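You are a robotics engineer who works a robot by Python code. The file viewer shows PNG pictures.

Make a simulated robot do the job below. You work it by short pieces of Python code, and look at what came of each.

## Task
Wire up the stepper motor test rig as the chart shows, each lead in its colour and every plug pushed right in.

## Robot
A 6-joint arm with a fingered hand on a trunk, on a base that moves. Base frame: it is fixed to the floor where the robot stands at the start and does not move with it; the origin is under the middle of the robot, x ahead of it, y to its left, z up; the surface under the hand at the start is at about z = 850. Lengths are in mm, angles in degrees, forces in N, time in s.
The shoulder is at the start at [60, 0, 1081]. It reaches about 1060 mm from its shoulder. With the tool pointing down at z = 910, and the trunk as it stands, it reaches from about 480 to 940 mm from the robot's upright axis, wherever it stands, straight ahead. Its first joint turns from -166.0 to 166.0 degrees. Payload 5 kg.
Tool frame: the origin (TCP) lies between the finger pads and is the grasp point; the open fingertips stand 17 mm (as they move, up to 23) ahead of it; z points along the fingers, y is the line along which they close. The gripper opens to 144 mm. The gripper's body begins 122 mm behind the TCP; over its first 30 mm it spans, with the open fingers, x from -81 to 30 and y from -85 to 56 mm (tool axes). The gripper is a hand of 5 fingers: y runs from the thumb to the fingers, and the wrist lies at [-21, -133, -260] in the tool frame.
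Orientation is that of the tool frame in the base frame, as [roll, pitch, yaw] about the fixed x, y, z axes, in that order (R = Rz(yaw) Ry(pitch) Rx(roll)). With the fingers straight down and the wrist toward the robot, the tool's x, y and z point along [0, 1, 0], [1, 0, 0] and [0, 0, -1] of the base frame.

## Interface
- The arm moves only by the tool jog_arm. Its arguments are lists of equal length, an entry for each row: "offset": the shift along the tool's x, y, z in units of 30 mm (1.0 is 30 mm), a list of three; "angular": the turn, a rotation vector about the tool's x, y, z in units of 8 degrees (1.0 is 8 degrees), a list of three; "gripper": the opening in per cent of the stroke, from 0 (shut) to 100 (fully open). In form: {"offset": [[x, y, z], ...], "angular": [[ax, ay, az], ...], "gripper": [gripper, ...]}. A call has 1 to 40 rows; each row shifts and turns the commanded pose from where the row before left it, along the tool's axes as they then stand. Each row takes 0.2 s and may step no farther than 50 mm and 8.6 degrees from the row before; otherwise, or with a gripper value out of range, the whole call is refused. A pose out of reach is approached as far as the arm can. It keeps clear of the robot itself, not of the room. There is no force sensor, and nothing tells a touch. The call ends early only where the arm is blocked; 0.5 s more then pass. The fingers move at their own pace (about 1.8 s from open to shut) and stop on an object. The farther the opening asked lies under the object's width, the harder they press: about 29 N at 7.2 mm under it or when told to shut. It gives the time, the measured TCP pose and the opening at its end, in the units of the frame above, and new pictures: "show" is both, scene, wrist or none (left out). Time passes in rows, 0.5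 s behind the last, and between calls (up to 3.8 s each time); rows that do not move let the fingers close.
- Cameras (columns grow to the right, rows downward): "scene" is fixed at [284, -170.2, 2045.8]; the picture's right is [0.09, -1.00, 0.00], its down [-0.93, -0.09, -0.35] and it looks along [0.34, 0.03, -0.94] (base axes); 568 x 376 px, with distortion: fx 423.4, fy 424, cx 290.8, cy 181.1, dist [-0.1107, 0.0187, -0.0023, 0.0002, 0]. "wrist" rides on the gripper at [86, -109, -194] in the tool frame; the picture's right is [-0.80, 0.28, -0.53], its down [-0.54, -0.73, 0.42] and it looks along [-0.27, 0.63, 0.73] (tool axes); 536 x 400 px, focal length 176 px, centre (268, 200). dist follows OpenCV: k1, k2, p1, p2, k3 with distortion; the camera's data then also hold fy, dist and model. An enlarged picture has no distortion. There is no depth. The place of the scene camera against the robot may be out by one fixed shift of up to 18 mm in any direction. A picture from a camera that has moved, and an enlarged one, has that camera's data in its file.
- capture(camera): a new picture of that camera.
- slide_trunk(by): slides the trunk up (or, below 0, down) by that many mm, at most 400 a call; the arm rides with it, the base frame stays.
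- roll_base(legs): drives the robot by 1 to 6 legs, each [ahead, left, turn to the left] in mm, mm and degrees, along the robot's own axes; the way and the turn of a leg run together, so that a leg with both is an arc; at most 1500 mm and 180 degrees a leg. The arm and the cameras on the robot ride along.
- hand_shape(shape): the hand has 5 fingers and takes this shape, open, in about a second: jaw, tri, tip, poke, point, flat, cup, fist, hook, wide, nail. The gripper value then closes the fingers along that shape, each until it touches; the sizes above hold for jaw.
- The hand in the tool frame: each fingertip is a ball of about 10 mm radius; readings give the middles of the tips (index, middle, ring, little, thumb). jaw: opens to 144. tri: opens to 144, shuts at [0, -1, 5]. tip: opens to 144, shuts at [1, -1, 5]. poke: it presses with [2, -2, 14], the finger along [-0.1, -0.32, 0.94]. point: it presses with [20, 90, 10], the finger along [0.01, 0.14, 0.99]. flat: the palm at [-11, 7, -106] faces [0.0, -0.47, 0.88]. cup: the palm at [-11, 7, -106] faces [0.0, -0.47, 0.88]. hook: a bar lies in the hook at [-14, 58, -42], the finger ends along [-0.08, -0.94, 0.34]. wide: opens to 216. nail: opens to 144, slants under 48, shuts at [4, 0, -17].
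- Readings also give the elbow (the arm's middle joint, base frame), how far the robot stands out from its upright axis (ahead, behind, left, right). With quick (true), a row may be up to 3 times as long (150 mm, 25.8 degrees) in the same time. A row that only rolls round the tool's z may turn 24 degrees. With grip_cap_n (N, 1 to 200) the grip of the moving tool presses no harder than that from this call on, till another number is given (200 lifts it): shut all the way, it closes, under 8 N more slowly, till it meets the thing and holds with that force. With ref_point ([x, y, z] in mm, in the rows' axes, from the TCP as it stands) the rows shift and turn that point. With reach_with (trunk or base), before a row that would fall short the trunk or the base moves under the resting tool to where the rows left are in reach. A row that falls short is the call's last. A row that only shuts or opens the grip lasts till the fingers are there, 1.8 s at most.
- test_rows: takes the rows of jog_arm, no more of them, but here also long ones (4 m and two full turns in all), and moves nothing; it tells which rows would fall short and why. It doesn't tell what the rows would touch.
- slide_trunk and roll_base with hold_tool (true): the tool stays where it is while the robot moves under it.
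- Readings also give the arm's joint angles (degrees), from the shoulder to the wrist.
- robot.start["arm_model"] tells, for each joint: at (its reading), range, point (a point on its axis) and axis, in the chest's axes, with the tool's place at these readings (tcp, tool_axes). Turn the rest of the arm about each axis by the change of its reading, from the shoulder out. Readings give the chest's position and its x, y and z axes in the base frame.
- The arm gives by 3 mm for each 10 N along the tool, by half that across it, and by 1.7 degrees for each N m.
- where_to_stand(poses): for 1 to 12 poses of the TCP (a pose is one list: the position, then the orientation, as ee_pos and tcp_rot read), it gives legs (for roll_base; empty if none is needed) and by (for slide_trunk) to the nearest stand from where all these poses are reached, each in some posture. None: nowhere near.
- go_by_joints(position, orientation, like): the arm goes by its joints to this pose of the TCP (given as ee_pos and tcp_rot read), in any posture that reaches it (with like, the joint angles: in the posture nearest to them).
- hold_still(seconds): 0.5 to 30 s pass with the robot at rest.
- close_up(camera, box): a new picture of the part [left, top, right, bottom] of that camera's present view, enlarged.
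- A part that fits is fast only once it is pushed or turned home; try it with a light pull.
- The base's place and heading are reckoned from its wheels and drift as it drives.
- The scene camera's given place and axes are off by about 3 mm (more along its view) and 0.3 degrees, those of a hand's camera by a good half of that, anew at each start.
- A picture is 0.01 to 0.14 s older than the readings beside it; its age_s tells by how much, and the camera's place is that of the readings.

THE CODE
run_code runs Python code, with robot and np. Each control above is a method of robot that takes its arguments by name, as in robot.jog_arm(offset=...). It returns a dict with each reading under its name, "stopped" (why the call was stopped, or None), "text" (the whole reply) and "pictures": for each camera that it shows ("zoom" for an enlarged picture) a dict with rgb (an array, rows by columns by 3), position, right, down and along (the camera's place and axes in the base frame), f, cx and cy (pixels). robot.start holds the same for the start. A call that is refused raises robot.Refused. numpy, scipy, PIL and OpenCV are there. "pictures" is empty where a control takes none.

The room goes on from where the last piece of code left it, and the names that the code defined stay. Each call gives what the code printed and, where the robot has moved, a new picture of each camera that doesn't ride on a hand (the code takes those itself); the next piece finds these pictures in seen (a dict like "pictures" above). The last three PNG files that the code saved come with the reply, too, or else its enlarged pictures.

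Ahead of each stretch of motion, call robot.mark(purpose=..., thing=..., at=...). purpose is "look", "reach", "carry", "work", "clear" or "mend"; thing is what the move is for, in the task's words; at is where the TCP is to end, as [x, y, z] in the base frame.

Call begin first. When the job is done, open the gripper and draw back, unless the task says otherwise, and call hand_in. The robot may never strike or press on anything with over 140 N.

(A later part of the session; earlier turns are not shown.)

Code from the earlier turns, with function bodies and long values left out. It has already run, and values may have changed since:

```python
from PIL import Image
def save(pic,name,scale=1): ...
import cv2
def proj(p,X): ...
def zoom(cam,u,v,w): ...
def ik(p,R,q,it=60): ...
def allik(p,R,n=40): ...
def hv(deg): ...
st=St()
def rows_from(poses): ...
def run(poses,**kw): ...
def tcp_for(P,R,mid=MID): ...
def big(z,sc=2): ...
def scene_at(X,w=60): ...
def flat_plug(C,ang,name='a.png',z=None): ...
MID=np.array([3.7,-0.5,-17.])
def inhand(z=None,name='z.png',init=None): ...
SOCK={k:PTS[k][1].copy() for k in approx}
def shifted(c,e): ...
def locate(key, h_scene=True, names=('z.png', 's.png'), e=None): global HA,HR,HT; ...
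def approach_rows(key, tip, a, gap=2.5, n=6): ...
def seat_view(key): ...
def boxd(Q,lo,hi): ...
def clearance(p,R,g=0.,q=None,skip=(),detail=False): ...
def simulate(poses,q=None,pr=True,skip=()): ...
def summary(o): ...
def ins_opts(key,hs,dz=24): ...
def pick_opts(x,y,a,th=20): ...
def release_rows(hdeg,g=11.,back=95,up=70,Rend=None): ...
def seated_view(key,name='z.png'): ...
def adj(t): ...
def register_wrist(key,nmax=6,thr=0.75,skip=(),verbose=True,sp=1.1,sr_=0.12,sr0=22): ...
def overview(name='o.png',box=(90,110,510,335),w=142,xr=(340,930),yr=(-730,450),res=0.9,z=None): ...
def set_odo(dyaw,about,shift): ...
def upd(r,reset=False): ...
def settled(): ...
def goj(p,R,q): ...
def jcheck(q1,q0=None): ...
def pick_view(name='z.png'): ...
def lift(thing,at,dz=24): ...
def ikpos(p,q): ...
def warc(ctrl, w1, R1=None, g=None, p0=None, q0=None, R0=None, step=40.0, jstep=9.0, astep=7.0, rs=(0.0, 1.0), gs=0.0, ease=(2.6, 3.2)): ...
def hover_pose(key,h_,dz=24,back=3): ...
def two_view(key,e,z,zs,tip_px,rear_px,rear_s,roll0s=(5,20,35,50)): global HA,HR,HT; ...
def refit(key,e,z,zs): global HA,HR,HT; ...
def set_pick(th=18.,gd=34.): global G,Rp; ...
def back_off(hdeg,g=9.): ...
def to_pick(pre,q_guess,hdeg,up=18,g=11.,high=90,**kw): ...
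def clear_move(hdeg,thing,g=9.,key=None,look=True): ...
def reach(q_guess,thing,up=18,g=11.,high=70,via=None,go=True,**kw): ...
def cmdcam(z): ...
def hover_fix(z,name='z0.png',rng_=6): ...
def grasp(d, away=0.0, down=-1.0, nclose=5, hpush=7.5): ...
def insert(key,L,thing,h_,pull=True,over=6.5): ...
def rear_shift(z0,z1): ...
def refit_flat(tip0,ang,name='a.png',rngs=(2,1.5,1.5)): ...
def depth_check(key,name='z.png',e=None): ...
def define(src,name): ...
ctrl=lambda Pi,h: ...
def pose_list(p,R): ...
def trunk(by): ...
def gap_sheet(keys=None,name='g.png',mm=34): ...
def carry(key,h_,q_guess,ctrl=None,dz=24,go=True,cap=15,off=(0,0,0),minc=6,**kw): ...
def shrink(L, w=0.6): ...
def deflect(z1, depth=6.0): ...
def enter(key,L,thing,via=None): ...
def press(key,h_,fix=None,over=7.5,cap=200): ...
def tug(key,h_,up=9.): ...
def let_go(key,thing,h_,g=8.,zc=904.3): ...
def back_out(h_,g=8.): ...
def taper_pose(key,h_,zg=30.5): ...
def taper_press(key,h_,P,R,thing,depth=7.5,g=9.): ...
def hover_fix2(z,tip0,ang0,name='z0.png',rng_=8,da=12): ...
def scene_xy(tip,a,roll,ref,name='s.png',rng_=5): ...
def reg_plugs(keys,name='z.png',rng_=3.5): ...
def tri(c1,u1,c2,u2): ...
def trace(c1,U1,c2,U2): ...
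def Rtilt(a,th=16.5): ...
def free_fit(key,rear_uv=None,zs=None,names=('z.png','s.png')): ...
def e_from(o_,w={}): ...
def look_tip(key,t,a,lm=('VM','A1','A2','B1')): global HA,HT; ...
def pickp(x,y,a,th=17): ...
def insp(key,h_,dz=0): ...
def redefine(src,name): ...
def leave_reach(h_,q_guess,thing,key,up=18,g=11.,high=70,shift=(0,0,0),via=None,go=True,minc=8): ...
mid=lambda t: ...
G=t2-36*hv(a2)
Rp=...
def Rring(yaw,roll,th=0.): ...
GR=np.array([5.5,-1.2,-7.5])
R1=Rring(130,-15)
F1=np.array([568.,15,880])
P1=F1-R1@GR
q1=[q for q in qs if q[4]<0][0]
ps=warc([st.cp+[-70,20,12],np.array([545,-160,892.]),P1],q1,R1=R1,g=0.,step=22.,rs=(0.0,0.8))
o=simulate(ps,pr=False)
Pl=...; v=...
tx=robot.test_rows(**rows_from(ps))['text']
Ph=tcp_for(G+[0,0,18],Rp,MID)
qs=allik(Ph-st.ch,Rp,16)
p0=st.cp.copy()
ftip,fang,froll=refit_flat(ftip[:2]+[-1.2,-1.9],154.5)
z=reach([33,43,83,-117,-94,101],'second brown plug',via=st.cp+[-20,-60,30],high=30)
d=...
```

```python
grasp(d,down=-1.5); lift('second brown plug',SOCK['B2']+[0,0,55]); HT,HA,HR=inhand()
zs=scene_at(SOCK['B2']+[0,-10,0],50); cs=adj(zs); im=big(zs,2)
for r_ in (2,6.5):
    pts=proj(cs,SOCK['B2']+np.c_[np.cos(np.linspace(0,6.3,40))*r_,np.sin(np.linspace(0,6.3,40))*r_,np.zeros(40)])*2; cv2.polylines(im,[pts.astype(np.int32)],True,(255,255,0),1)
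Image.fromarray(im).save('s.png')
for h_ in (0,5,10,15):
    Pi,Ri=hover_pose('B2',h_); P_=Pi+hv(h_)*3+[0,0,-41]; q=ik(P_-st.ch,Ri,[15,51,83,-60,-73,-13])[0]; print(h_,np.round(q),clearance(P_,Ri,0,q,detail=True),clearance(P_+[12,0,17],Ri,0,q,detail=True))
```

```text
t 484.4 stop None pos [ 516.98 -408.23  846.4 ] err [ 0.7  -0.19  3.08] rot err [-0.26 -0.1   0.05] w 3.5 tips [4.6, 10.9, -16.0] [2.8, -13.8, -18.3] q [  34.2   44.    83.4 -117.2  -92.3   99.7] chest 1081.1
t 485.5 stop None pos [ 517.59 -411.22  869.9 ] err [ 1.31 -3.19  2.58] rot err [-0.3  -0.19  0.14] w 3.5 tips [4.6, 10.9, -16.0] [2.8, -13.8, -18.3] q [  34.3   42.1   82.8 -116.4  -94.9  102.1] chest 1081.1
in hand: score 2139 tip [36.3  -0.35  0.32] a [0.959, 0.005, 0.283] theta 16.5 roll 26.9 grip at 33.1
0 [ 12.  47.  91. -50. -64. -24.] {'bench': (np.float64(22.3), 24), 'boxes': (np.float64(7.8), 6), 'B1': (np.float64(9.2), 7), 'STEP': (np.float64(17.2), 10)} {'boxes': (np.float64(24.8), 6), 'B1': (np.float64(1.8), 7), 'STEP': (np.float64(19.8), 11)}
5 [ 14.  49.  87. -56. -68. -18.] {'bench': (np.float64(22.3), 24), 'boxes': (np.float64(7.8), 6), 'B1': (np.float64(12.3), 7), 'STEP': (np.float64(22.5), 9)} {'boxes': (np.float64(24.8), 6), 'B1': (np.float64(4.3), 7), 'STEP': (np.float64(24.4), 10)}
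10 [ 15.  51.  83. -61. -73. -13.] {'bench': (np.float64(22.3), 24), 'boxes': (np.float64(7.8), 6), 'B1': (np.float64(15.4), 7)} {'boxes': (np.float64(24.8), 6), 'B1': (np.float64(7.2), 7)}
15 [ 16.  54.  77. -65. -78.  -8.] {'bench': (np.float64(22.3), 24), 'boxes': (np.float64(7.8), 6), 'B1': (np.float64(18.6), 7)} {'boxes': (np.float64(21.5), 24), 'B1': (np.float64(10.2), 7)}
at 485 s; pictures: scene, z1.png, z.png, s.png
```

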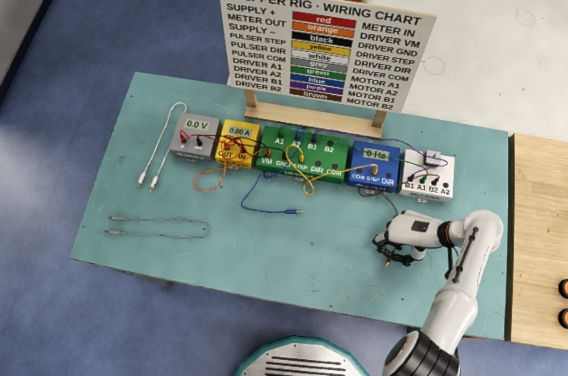

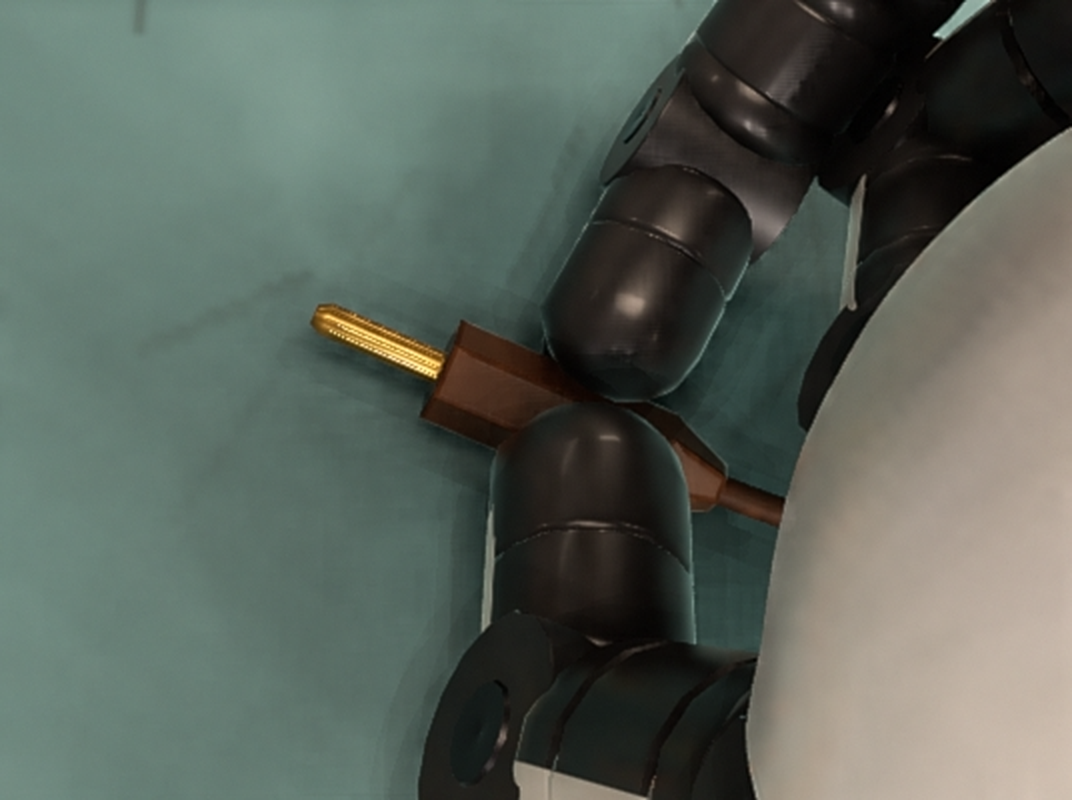

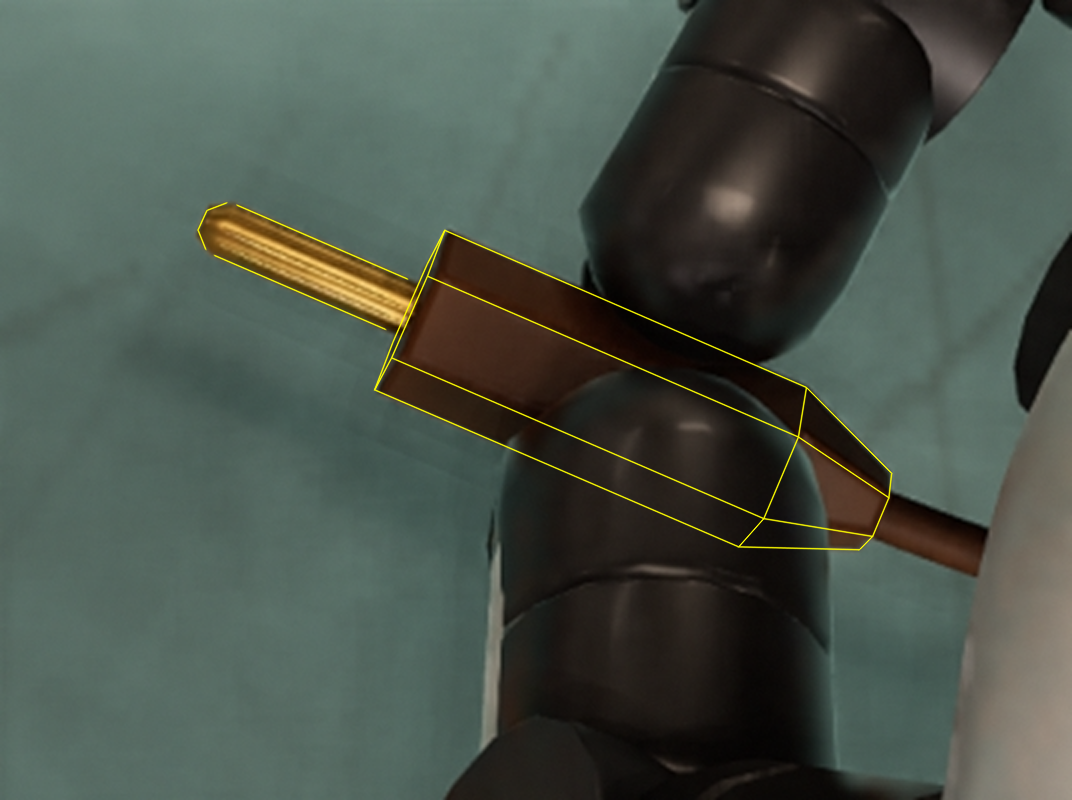

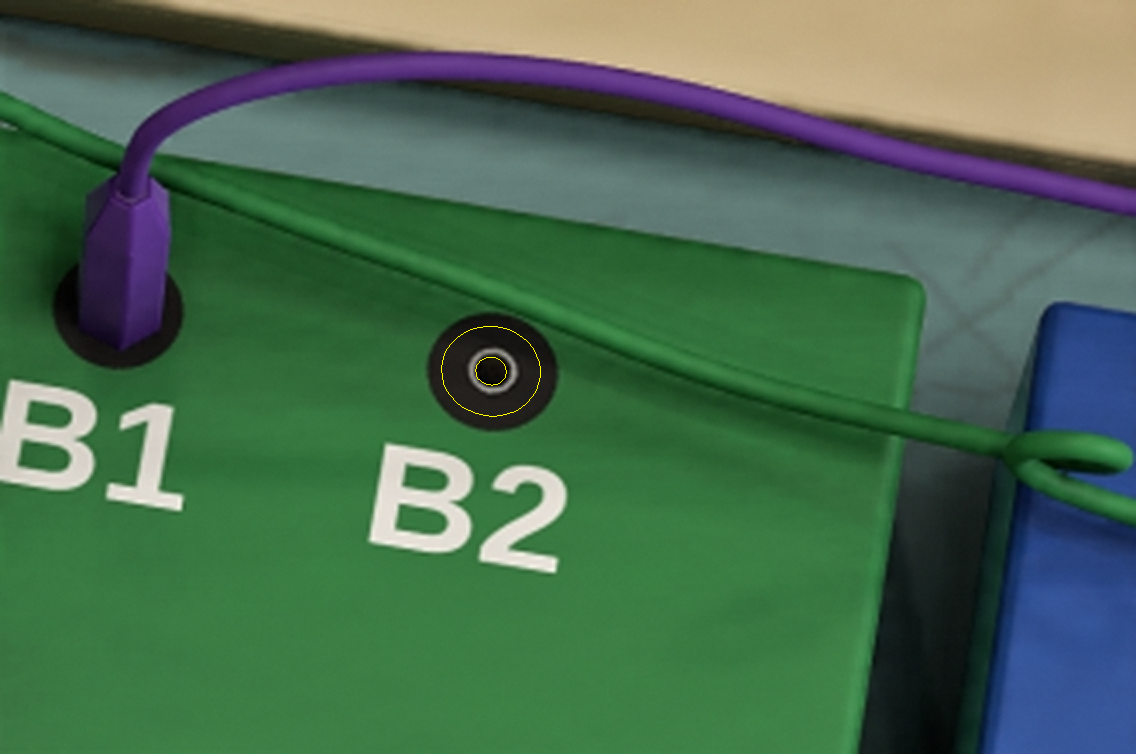

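```python
c_=lambda Pi,h:[st.cp+[40,40,330],np.array([690,-220,1470.]),Pi+[10,0,330],Pi+[-12,0,60]]
carry('B2',12,[15,51,83,-61,-73,-13],ctrl=c_,off=(-2,-2,0),go=False,step=45.,rs=(0.03,0.8))
M2=SOCK['mB2']+[0,0,37]; print([(np.round(p[0]).tolist(),round(np.linalg.norm(p[0]-M2))) for p in st.ps]); print(robot.test_rows(**rows_from(st.ps))['text'][:100])
```

```text
seated: {'bench': (np.float64(22.3), 24), 'boxes': (np.float64(7.8), 6), 'B1': (np.float64(14.9), 7), 'STEP': (np.float64(24.1), 9)} [ 16.  52.  81. -62. -75. -11.]
{'ok': True, 'n': 26, 'maxstep': np.float64(7.6), 'travel': 133, 'sv': 74, 'clr': [(38, 'bench'), (109, 'bench'), (172, 'bench'), (226, 'bench'), (260, 'PSTEP'), (284, 'PSTEP'), (309, 'PSTEP'), (300, 'chart'), (232, 'chart'), (171, 'chart'), (132, 'chart'), (97, 'B1'), (40, 'B1')], 'q': array([ 16.,  48.,  83., -64., -75.,  -8.])}
NOT RUN
[([518.0, -406.0, 883.0], 255), ([523.0, -401.0, 915.0], 249), ([530.0, -394.0, 954.0], 246), ([537.0, -388.0, 988.0], 249), ([544.0, -380.0, 1019.0], 255), ([552.0, -373.0, 1048.0], 265), ([560.0, -366.0, 1076.0], 276), ([569.0, -358.0, 1102.0], 289), ([578.0, -350.0, 1127.0], 304), ([589.0, -341.0, 1152.0], 320), ([601.0, -332.0, 1176.0], 337), ([614.0, -321.0, 1199.0], 354), ([629.0, -310.0, 1222.0], 373), ([648.0, -298.0, 1244.0], 392), ([671.0, -283.0, 1262.0], 411), ([703.0, -265.0, 1274.0], 427), ([740.0, -247.0, 1266.0], 431), ([770.0, -235.0, 1239.0], 420), ([791.0, -228.0, 1203.0], 404), ([807.0, -223.0, 1164.0], 385), ([818.0, -220.0, 1123.0], 367), ([826.0, -219.0, 1081.0], 352), ([831.0, -218.0, 1039.0], 339), ([834.0, -217.0, 1000.0], 331), ([837.0, -217.0, 973.0], 327), ([838.0, -217.0, 960.0], 327)]
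every row is in reach
fingertips at the last pose, as now bent (base frame): [[817.0, -208.0, 963.0]
at 485 s; pictures: scene
```

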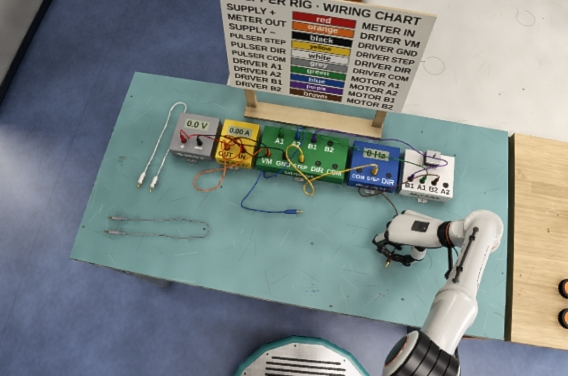

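```python
c_=lambda Pi,h:[st.cp+[60,40,360],np.array([730,-215,1560.]),Pi+[20,0,360],Pi+[-12,0,60]]
if carry('B2',12,[15,51,83,-61,-73,-13],ctrl=c_,off=(-2,-2,0),step=45.,rs=(0.03,0.8)):
    print(max(np.linalg.norm(p[0]-M2) for p in st.ps)); LW,LB=locate('B2'); o_=reg_plugs(['B1','A2','STEP','A1'],'z1.png'); print(e_from(o_))
    save(zoom('wrist',250,235,130),'w.png',2); ts=overview('o.png',box=(250,100,470,260),xr=(600,960),yr=(-620,-20),res=0.5)
```

```text
seated: {'bench': (np.float64(22.3), 24), 'boxes': (np.float64(7.8), 6), 'B1': (np.float64(14.9), 7), 'STEP': (np.float64(24.1), 9)} [ 16.  52.  81. -62. -75. -11.]
{'ok': True, 'n': 28, 'maxstep': np.float64(6.9), 'travel': 134, 'sv': 74, 'clr': [(38, 'bench'), (109, 'bench'), (175, 'bench'), (231, 'bench'), (261, 'PSTEP'), (291, 'PSTEP'), (322, 'PSTEP'), (307, 'chart'), (260, 'chart'), (192, 'chart'), (150, 'chart'), (122, 'chart'), (95, 'B1'), (39, 'B1')], 'q': array([ 16.,  48.,  83., -64., -75.,  -8.])}
t 491.5 stop None pos [ 837.28 -216.12  960.6 ] err [-1.03  1.24  0.61] rot err [-0.26 -0.03  0.16] w 1.6 tips [5.0, 10.7, -14.7] [2.9, -12.5, -18.0] q [ 16.5  47.4  82.7 -64.3 -74.7  -8. ] chest 1080.9
465.6731456933206
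register [('B2', 0.93), ('DIR', 0.9), ('COM', 0.88), ('PCOM', 0.91)] e [-1.37 -1.72  0.49 -0.19 -0.03  0.16] sd [0.46 0.24 0.28] max res 0.07
in hand: score 1812 tip [35.98 -1.12 -0.13] a [0.96, -0.011, 0.278] theta 16.2 roll 36.0 grip at 32.7
wrist only: tip-socket [-6.05 -1.77 26.29] axis [0.001, -0.019, -1.0]
scene: depth shift -3.0 score 0 median 0
both: tip-socket [-7.62 -3.04 25.87] axis [0.019, 0.0, -1.0] tool [36.89 -2.03 -1.74]
true tool - commanded [-1.03  1.79  1.87] [-0.11 -0.13  0.23]
B1 n [-0.73  0.68  0.  ] seen off: side 1.01 up -1.13 score 3211
A2 n [-0.8  0.6  0. ] seen off: side 1.01 up -1.19 score 2924
STEP n [-0.9   0.45  0.  ] seen off: side -0.15 up -0.99 score 3498
A1 n [-0.84  0.54  0.  ] seen off: side 0.86 up -1.26 score 3157
[-0.92 -2.53  1.16  0.    0.    0.  ]
at 492 s; pictures: scene, s.png, w.png, o.png
```

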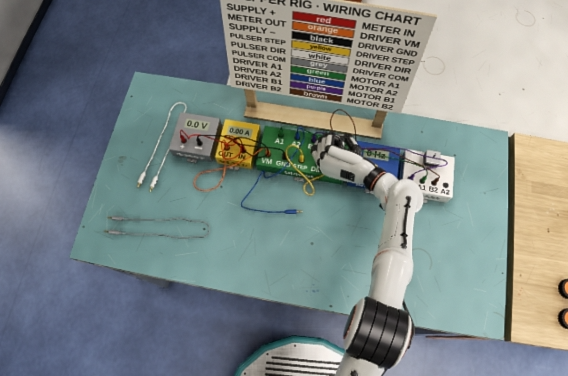

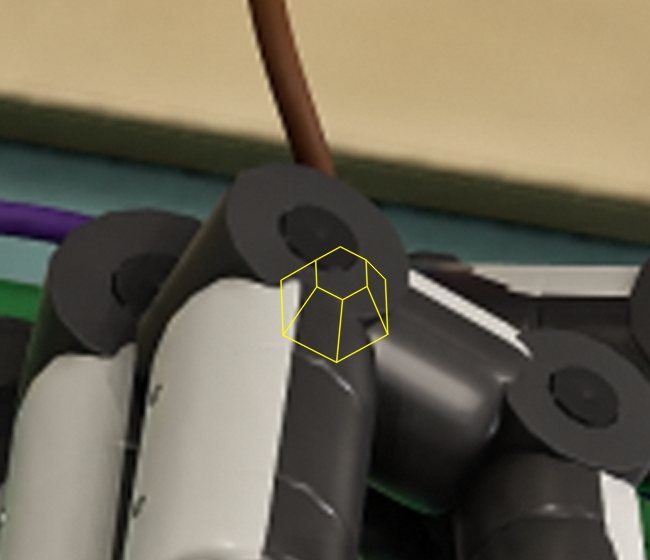

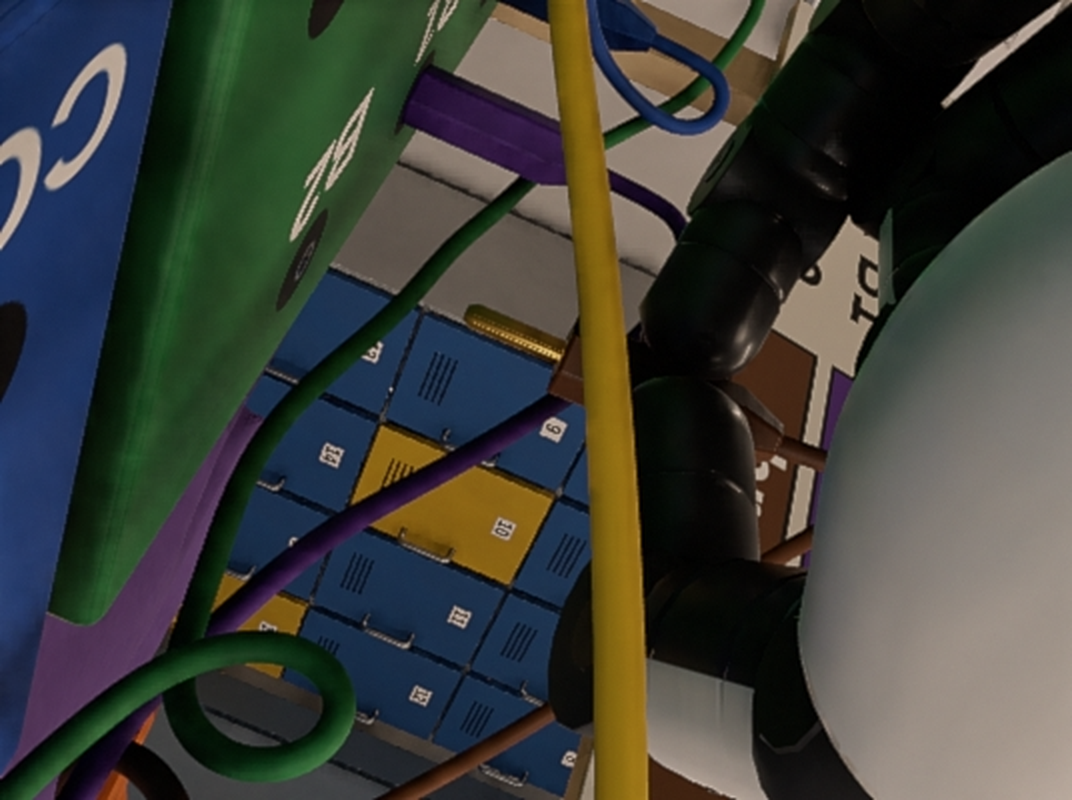

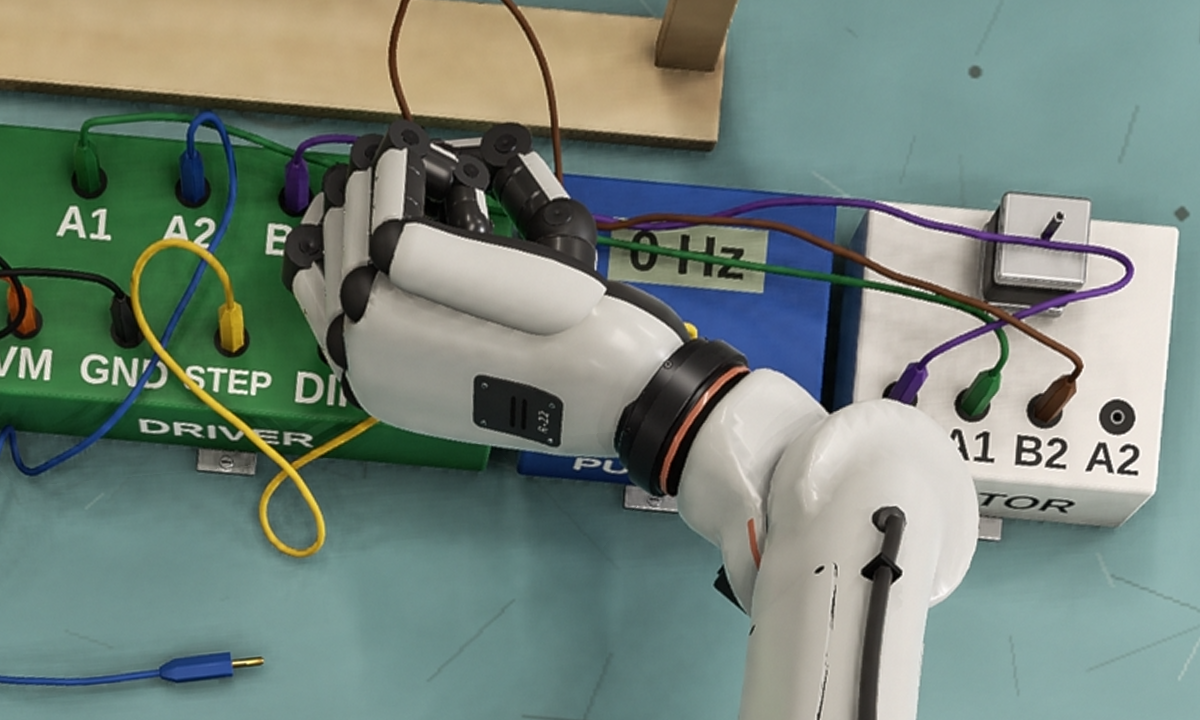

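```python
zw=zoom('wrist',250,235,130); cw=shifted(adj(zw),st.e)
trace(cs,np.array([(300,225),(400,262),(480,292),(560,322),(640,350),(760,392)])/2,cw,np.array([(525,185),(470,232),(420,285),(370,335),(310,388),(265,440),(235,500),(205,590),(185,650)])/2); print(SOCK['B2'])
z=zoom('wrist',260,234,60); inhand(z,'z.png'); LS=shrink(LW); print(LS[0]-SOCK['B2'])
```

```text
[150.  112.5] [[843.0, -190.0, 921.0]]
[200. 131.] [[840.0, -204.0, 919.0]]
[240. 146.] [[837.0, -214.0, 918.0]]
[280. 161.] [[834.0, -225.0, 916.0]]
[320. 175.] [[833.0, -236.0, 913.0]]
[380. 196.] [[829.0, -252.0, 911.0]]
[ 833.59 -217.33  901.09]
in hand: score 1703 tip [36.01 -1.14 -0.22] a [0.961, -0.012, 0.276] theta 16.0 roll 36.2 grip at 32.7
depth off nominal 0.42; depth off nominal 0.21; 
[-6.24 -1.93 26.3 ]
at 492 s; pictures: z.png
```

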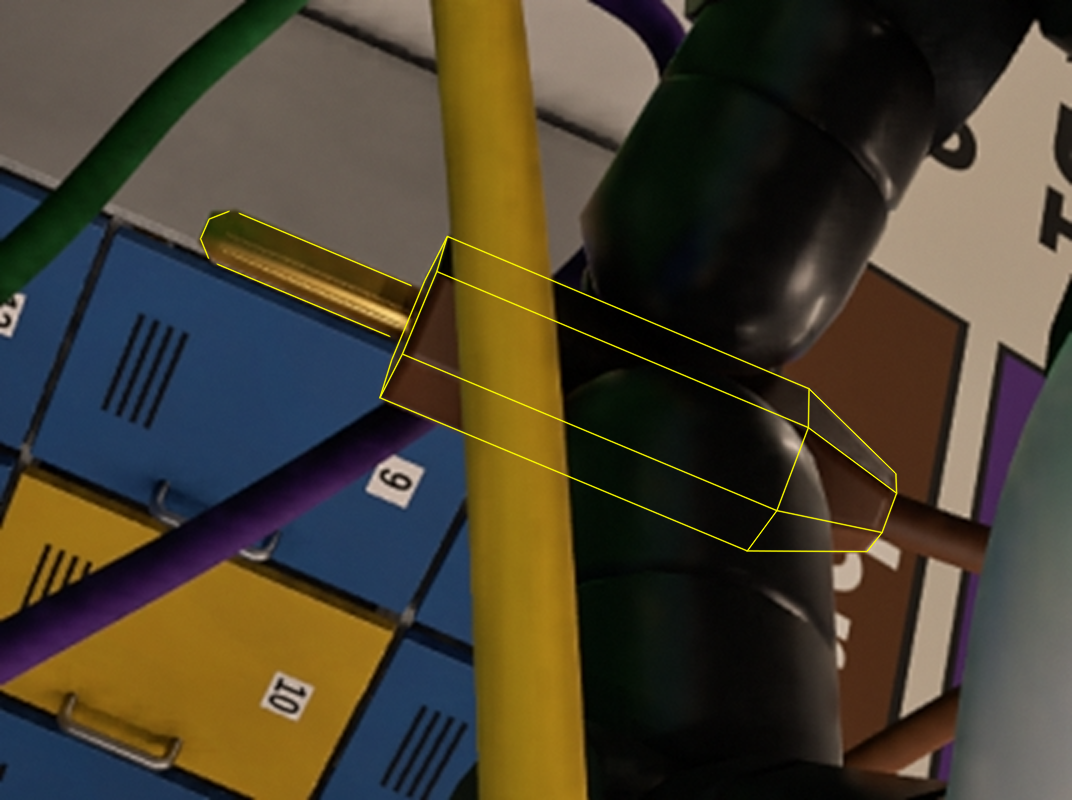

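```python
ps=approach_rows('B2',*LS,n=6); p1,R1,_=ps[-1]
W=[(-8,-6,21),(-11,-14,13),(-12,-22,4),(-8,-27,0),(2,-30,-0.5),(13,-31,-0.5),(22,-31,-0.5),(24,-30,-0.5),(19,-26,0),(8,-17,0),(-2,-7,0),(-4,-1,0)]
rows=[(p1+np.array(w_,float),R1,0.) for w_ in W]; o=simulate(rows,pr=False); print(summary(o),[(round(x[4][0]),x[4][1],x[4][2]) for x in o])
```

```text
{'ok': True, 'n': 12, 'maxstep': np.float64(3.8), 'travel': 24, 'sv': 71, 'clr': [(33, 'B1'), (25, 'PSTEP'), (11, 'PSTEP'), (9, 'PSTEP'), (12, 'PSTEP'), (23, 'B1')], 'q': array([ 16.,  51.,  81., -62., -76.,  -9.])} [(33, 'B1', 7), (35, 'PSTEP', 5), (25, 'PSTEP', 5), (17, 'PSTEP', 5), (11, 'PSTEP', 5), (8, 'PSTEP', 5), (9, 'PSTEP', 5), (10, 'PSTEP', 5), (12, 'PSTEP', 5), (19, 'PSTEP', 5), (23, 'B1', 7), (20, 'B1', 7)]
at 492 s; pictures: none, as the robot has not moved
```

```python
robot.mark(purpose='work',thing='second brown plug',at=(p1+[0,0,-19]).tolist()); run(rows)
o_=reg_plugs(['B1','A2','STEP','A1'],'z1.png'); e=e_from(o_); print(e)
LW,LB=locate('B2',h_scene=False,e=e); LS=shrink(LW); print(LS[0]-SOCK['B2']); save(zoom('wrist',250,235,110),'w.png',2); save(scene_at(SOCK['B2']+[0,-10,0],70),'s.png',2)
```

```text
t 494.4 stop None pos [ 842.58 -215.6   940.1 ] err [2.1  1.57 3.82] rot err [-0.12 -0.23 -0.02] w 1.8 tips [5.0, 10.7, -14.7] [2.9, -12.5, -18.0] q [ 16.6  50.5  81.3 -62.1 -76.   -9.2] chest 1080.9
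B1 n [-0.74  0.67  0.  ] seen off: side 0.46 up -0.84 score 3428
A2 n [-0.81  0.59  0.  ] seen off: side 0.58 up -0.9 score 3692
STEP n [-0.9   0.43  0.  ] seen off: side -0.33 up -0.89 score 3241
A1 n [-0.85  0.53  0.  ] seen off: side 0.55 up -1.08 score 3319
[-0.73 -1.65  0.89  0.    0.    0.  ]
in hand: score 1932 tip [36.38 -1.68 -1.24] a [0.965, -0.015, 0.263] theta 15.3 roll 36.3 grip at 32.8
wrist only: tip-socket [-3.11 -3.36  5.4 ] axis [-0.009, -0.006, -1.0]
true tool - commanded [0.61 0.11 4.89] [-0.17 -0.28  0.27]
depth off nominal -0.88; depth off nominal -0.55; 
[-2.71 -3.01  5.39]
at 494 s; pictures: scene, z.png, w.png, s.png
```

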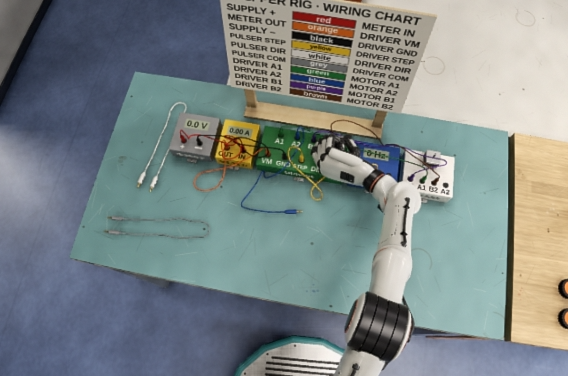

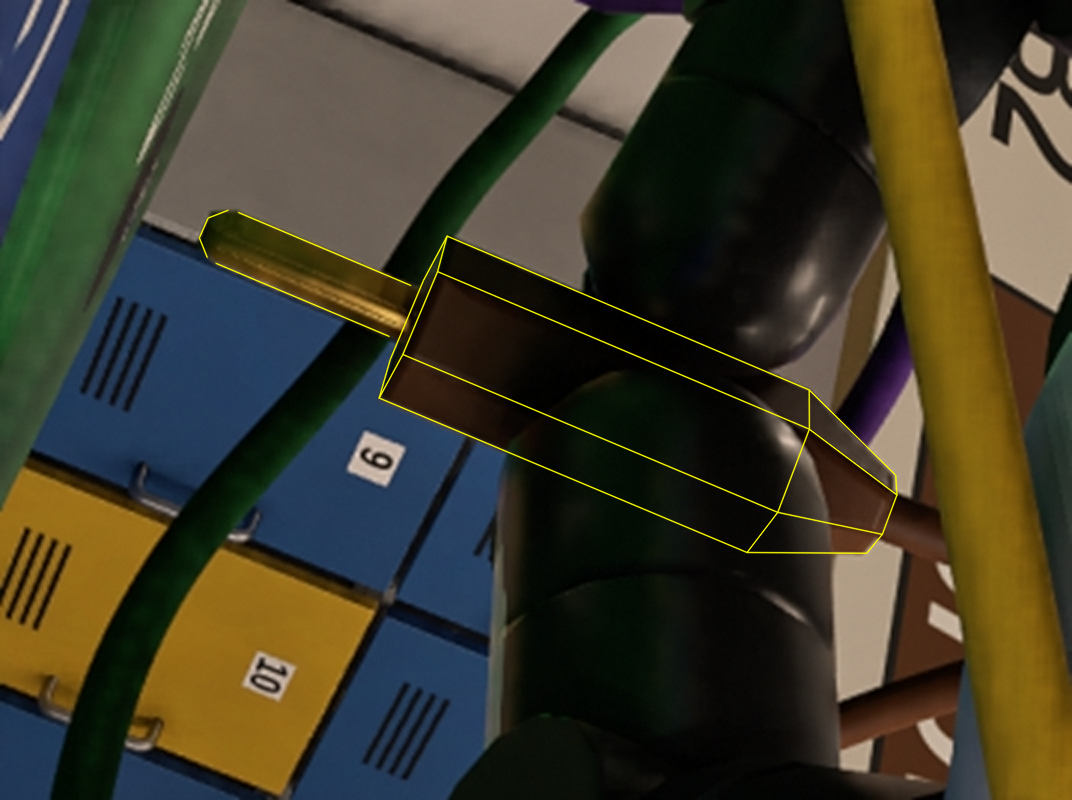

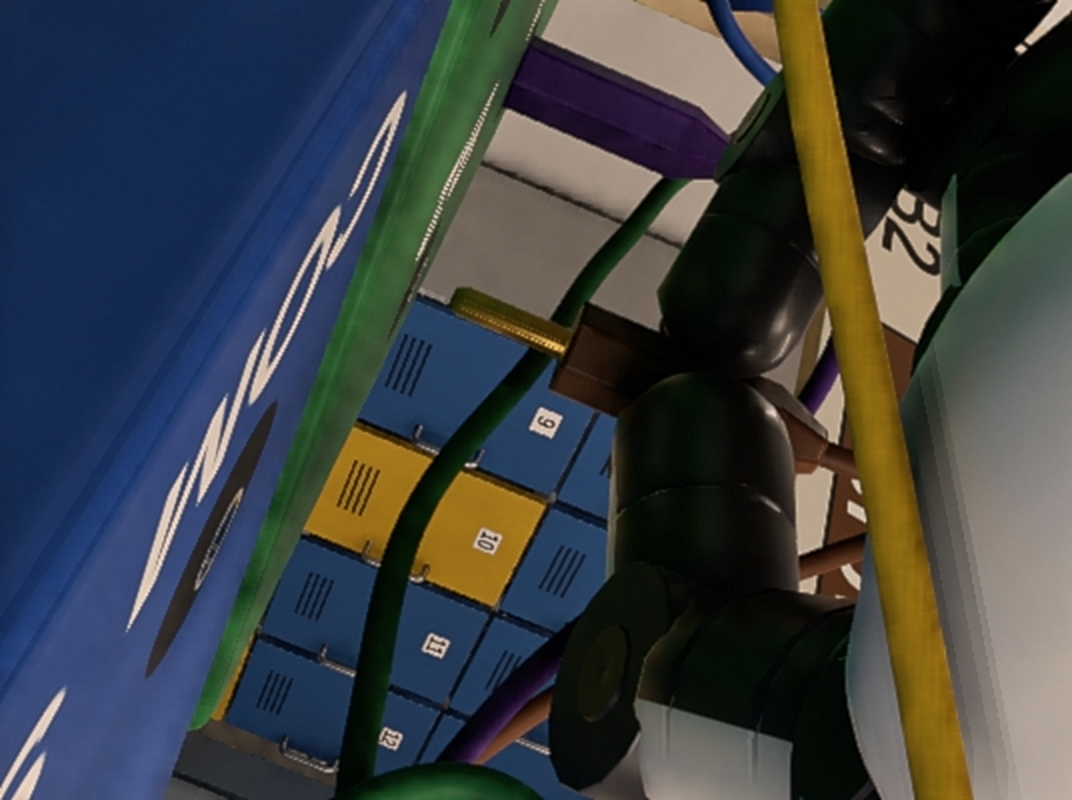

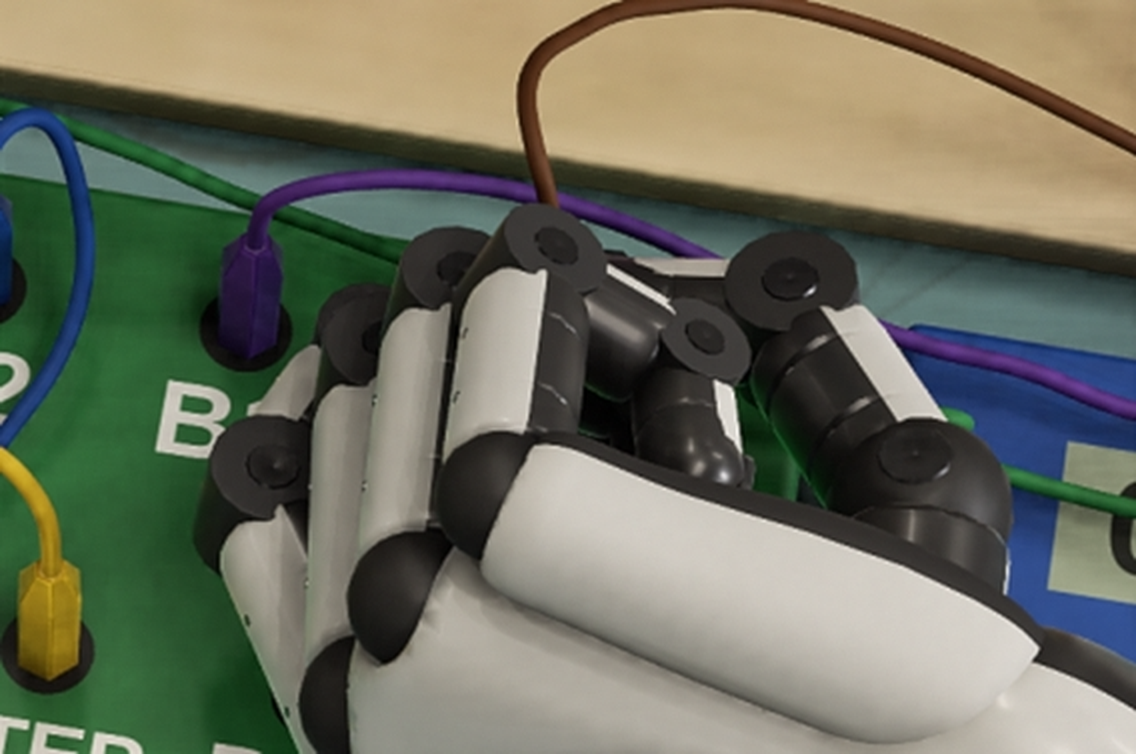

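```python
z0=zoom('wrist',260,234,60); x0,_=deflect(z0,depth=-3)
ps=approach_rows('B2',*LS,n=6); p1,R1,_=ps[-1]; p0=st.cp.copy(); dl=p1-p0; print(dl)
run([(p0+dl*[t,t,0]+[0,0,dl[2]+z_],R1,0.) for t,z_ in ((0.1,0.8),(0.4,-0.7),(0.8,-1.0),(1,-1.0))])
o_=reg_plugs(['B1','A2','STEP','A1'],'z1.png'); e=e_from(o_); print(e)
LW,LB=locate('B2',h_scene=False,e=e); LS=shrink(LW); print(LS[0]-SOCK['B2']); save(zoom('wrist',250,235,80),'w.png',2)
```

```text
[ 2.55  2.94 -2.83]
t 495.7 stop None pos [ 843.77 -213.7   935.5 ] err [0.74 0.54 3.05] rot err [-0.25  0.02  0.08] w 1.8 tips [5.0, 10.7, -14.7] [2.9, -12.5, -18.0] q [ 16.4  51.1  80.8 -62.  -75.8  -9.4] chest 1080.9
B1 n [-0.74  0.67  0.  ] seen off: side 0.79 up -0.41 score 3161
A2 n [-0.81  0.59  0.  ] seen off: side 1.07 up -0.36 score 3738
STEP n [-0.9   0.43  0.  ] seen off: side 0.05 up -0.27 score 3423
A1 n [-0.85  0.53  0.  ] seen off: side 1.01 up -0.44 score 3466
[-0.34 -1.8   0.38  0.    0.    0.  ]
in hand: score 1910 tip [35.87 -0.61  0.8 ] a [0.955, 0.001, 0.297] theta 17.3 roll 36.5 grip at 32.8
wrist only: tip-socket [0.53 0.72 1.02] axis [0.019, 0.019, -1.0]
true tool - commanded [-0.05 -0.3   4.38] [-0.17  0.12  0.41]
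depth off nominal 1.48; depth off nominal 0.49; 
[-0.14  0.14  1.04]
at 496 s; pictures: scene, z.png, s.png, w.png
```

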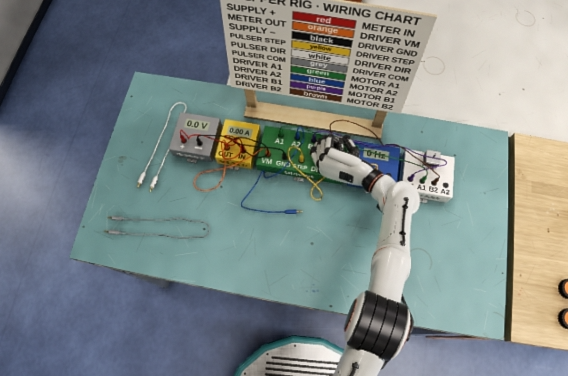

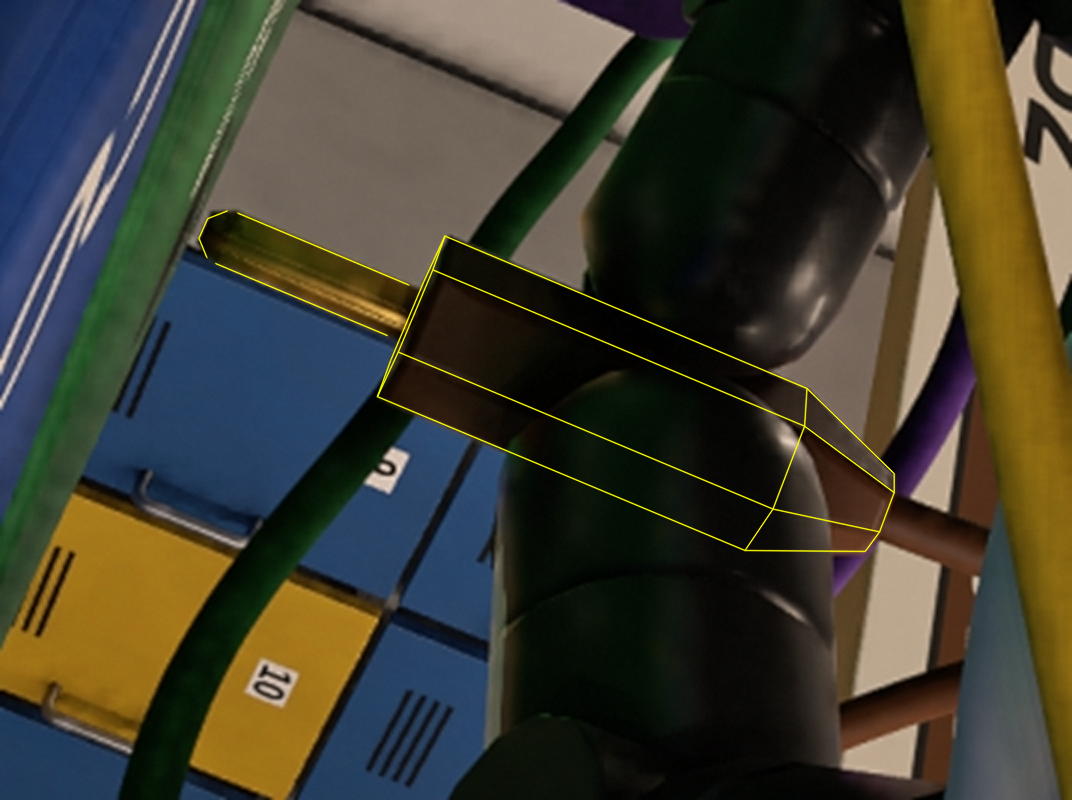

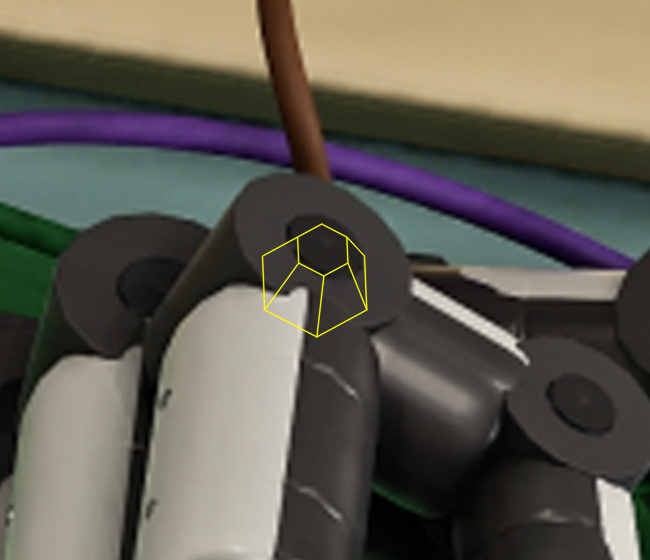

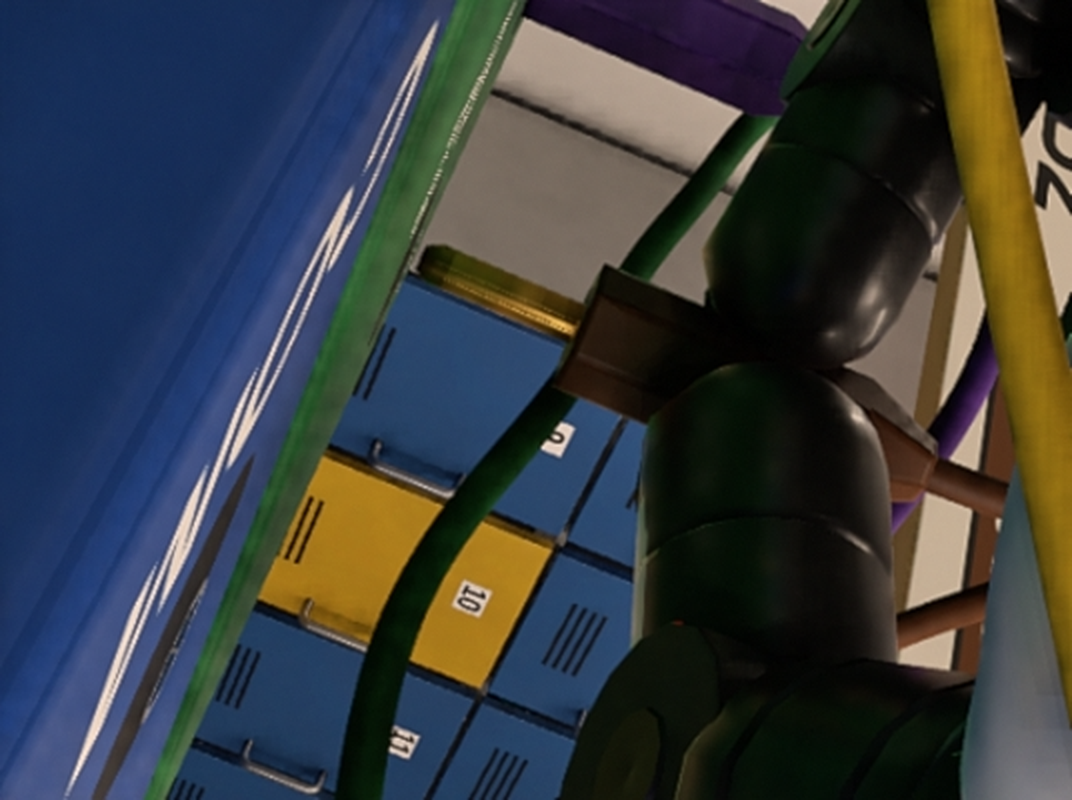

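```python
def enter_here(key,L):
    z0=zoom('wrist',260,234,60); x0,_=deflect(z0,depth=-3); dz=(L[0]-SOCK[key])[2]; R1=st.cR.copy(); p1=st.cp+(SOCK[key]+[0,0,2.5]-L[0]); st.lean=L[1]*[1,1,0]*31*0.5
    r=run([(p1+[0,0,-d_],R1,0.) for d_ in (3,5,7.2,9)]); settled()
    z1=zoom('wrist',260,234,60); da,dn_=rear_shift(z0,z1); x,n=deflect(z1); x=x-x0; v=R1@n*x[0]; v[2]=0; st.p1,st.R1,st.fix=p1,R1,v
    print('plug shift',da,'give',x,'fix',v)
enter_here('B2',LS)
```

```text
t 497.0 stop None pos [ 844.47 -214.    929.3 ] err [1.3  0.39 4.39] rot err [-0.25  0.02  0.08] w 1.9 tips [5.0, 10.7, -14.7] [2.9, -12.5, -18.0] q [ 16.5  51.9  80.5 -61.7 -75.9  -9.9] chest 1080.9
settled [ 842.83 -213.76  931.03] err [-0.34  0.62  6.12] rot err [-0.23  0.07  0.36]
plug shift 0.5 give [ 0.1  -0.01  0.5 ] fix [ 0.07 -0.08  0.  ]
at 497 s; pictures: scene, z1.png
```

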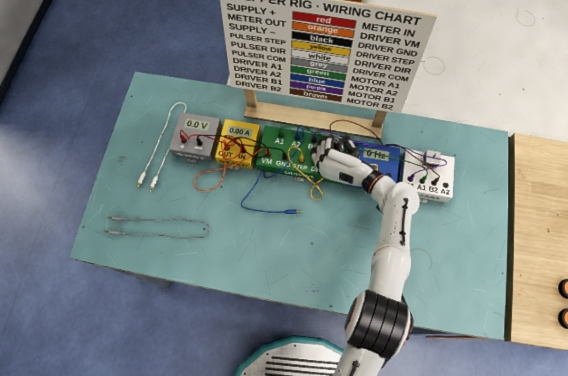

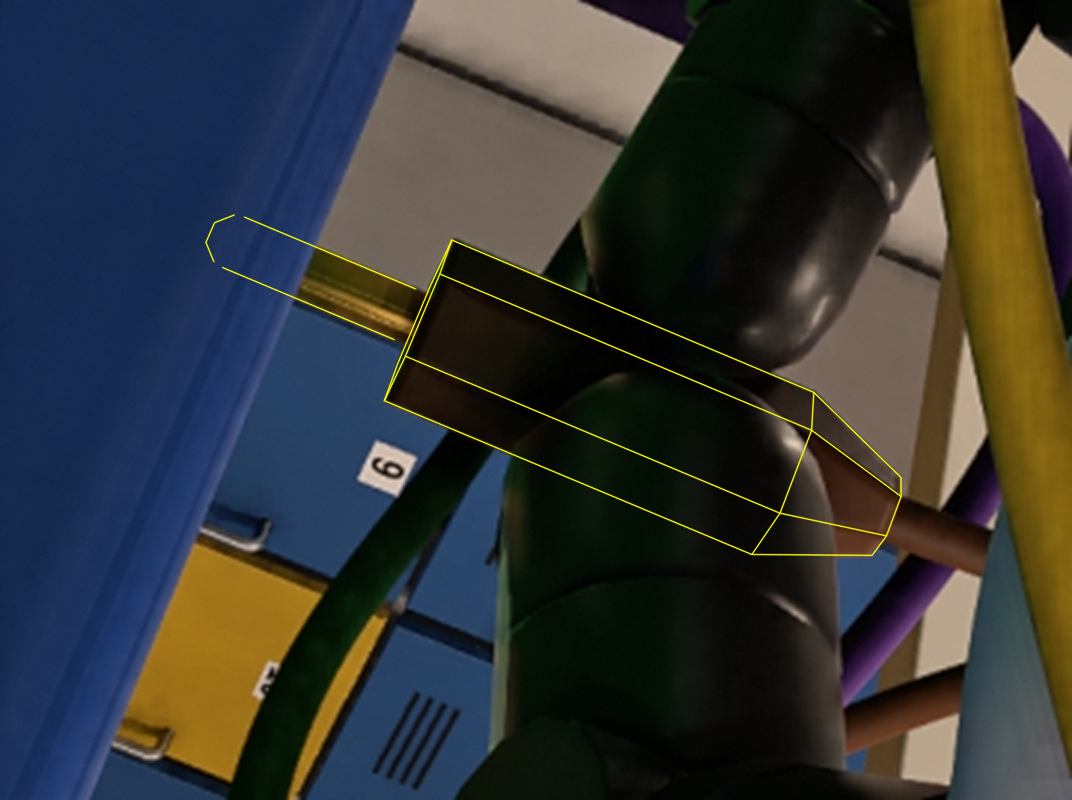

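```python
press('B2',12); tug('B2',12,up=10); let_go('B2','second brown plug',12)
```

```text
t 498.5 stop None pos [ 843.77 -214.5   917.4 ] err [ 0.93 -0.06  9.49] rot err [-0.37 -0.4   0.1 ] w 0.5 tips [6.0, 10.8, -15.6] [1.6, -13.5, -18.5] q [ 16.4  53.4  80.1 -60.9 -76.3 -11.4] chest 1080.7
camera height corrected by 0.7
camera [ 663.96 -363.07  887.52] px/mm at plug 14.2
t 499.8 stop None pos [ 843.57 -213.4   920.3 ] err [0.34 0.96 2.39] rot err [-0.33  0.01  0.19] w 0.4 tips [5.1, 10.4, -15.4] [3.9, -13.8, -17.0] q [ 16.4  52.8  80.4 -61.2 -76.1 -10.9] chest 1081.3
camera height corrected by 1.45
camera [ 662.66 -362.98  890.96] px/mm at plug 14.2
t 501.3 stop None pos [ 843.47 -213.9   936.3 ] err [0.24 0.46 4.22] rot err [-0.33  0.01  0.19] w 12.3 tips [4.2, 16.9, -15.2] [2.7, -17.3, -18.6] q [ 16.5  51.2  80.9 -61.8 -75.9  -9.7] chest 1081.4
camera z 904.0306346604341
at 501 s; pictures: scene, z2.png, z.png, g.png
```

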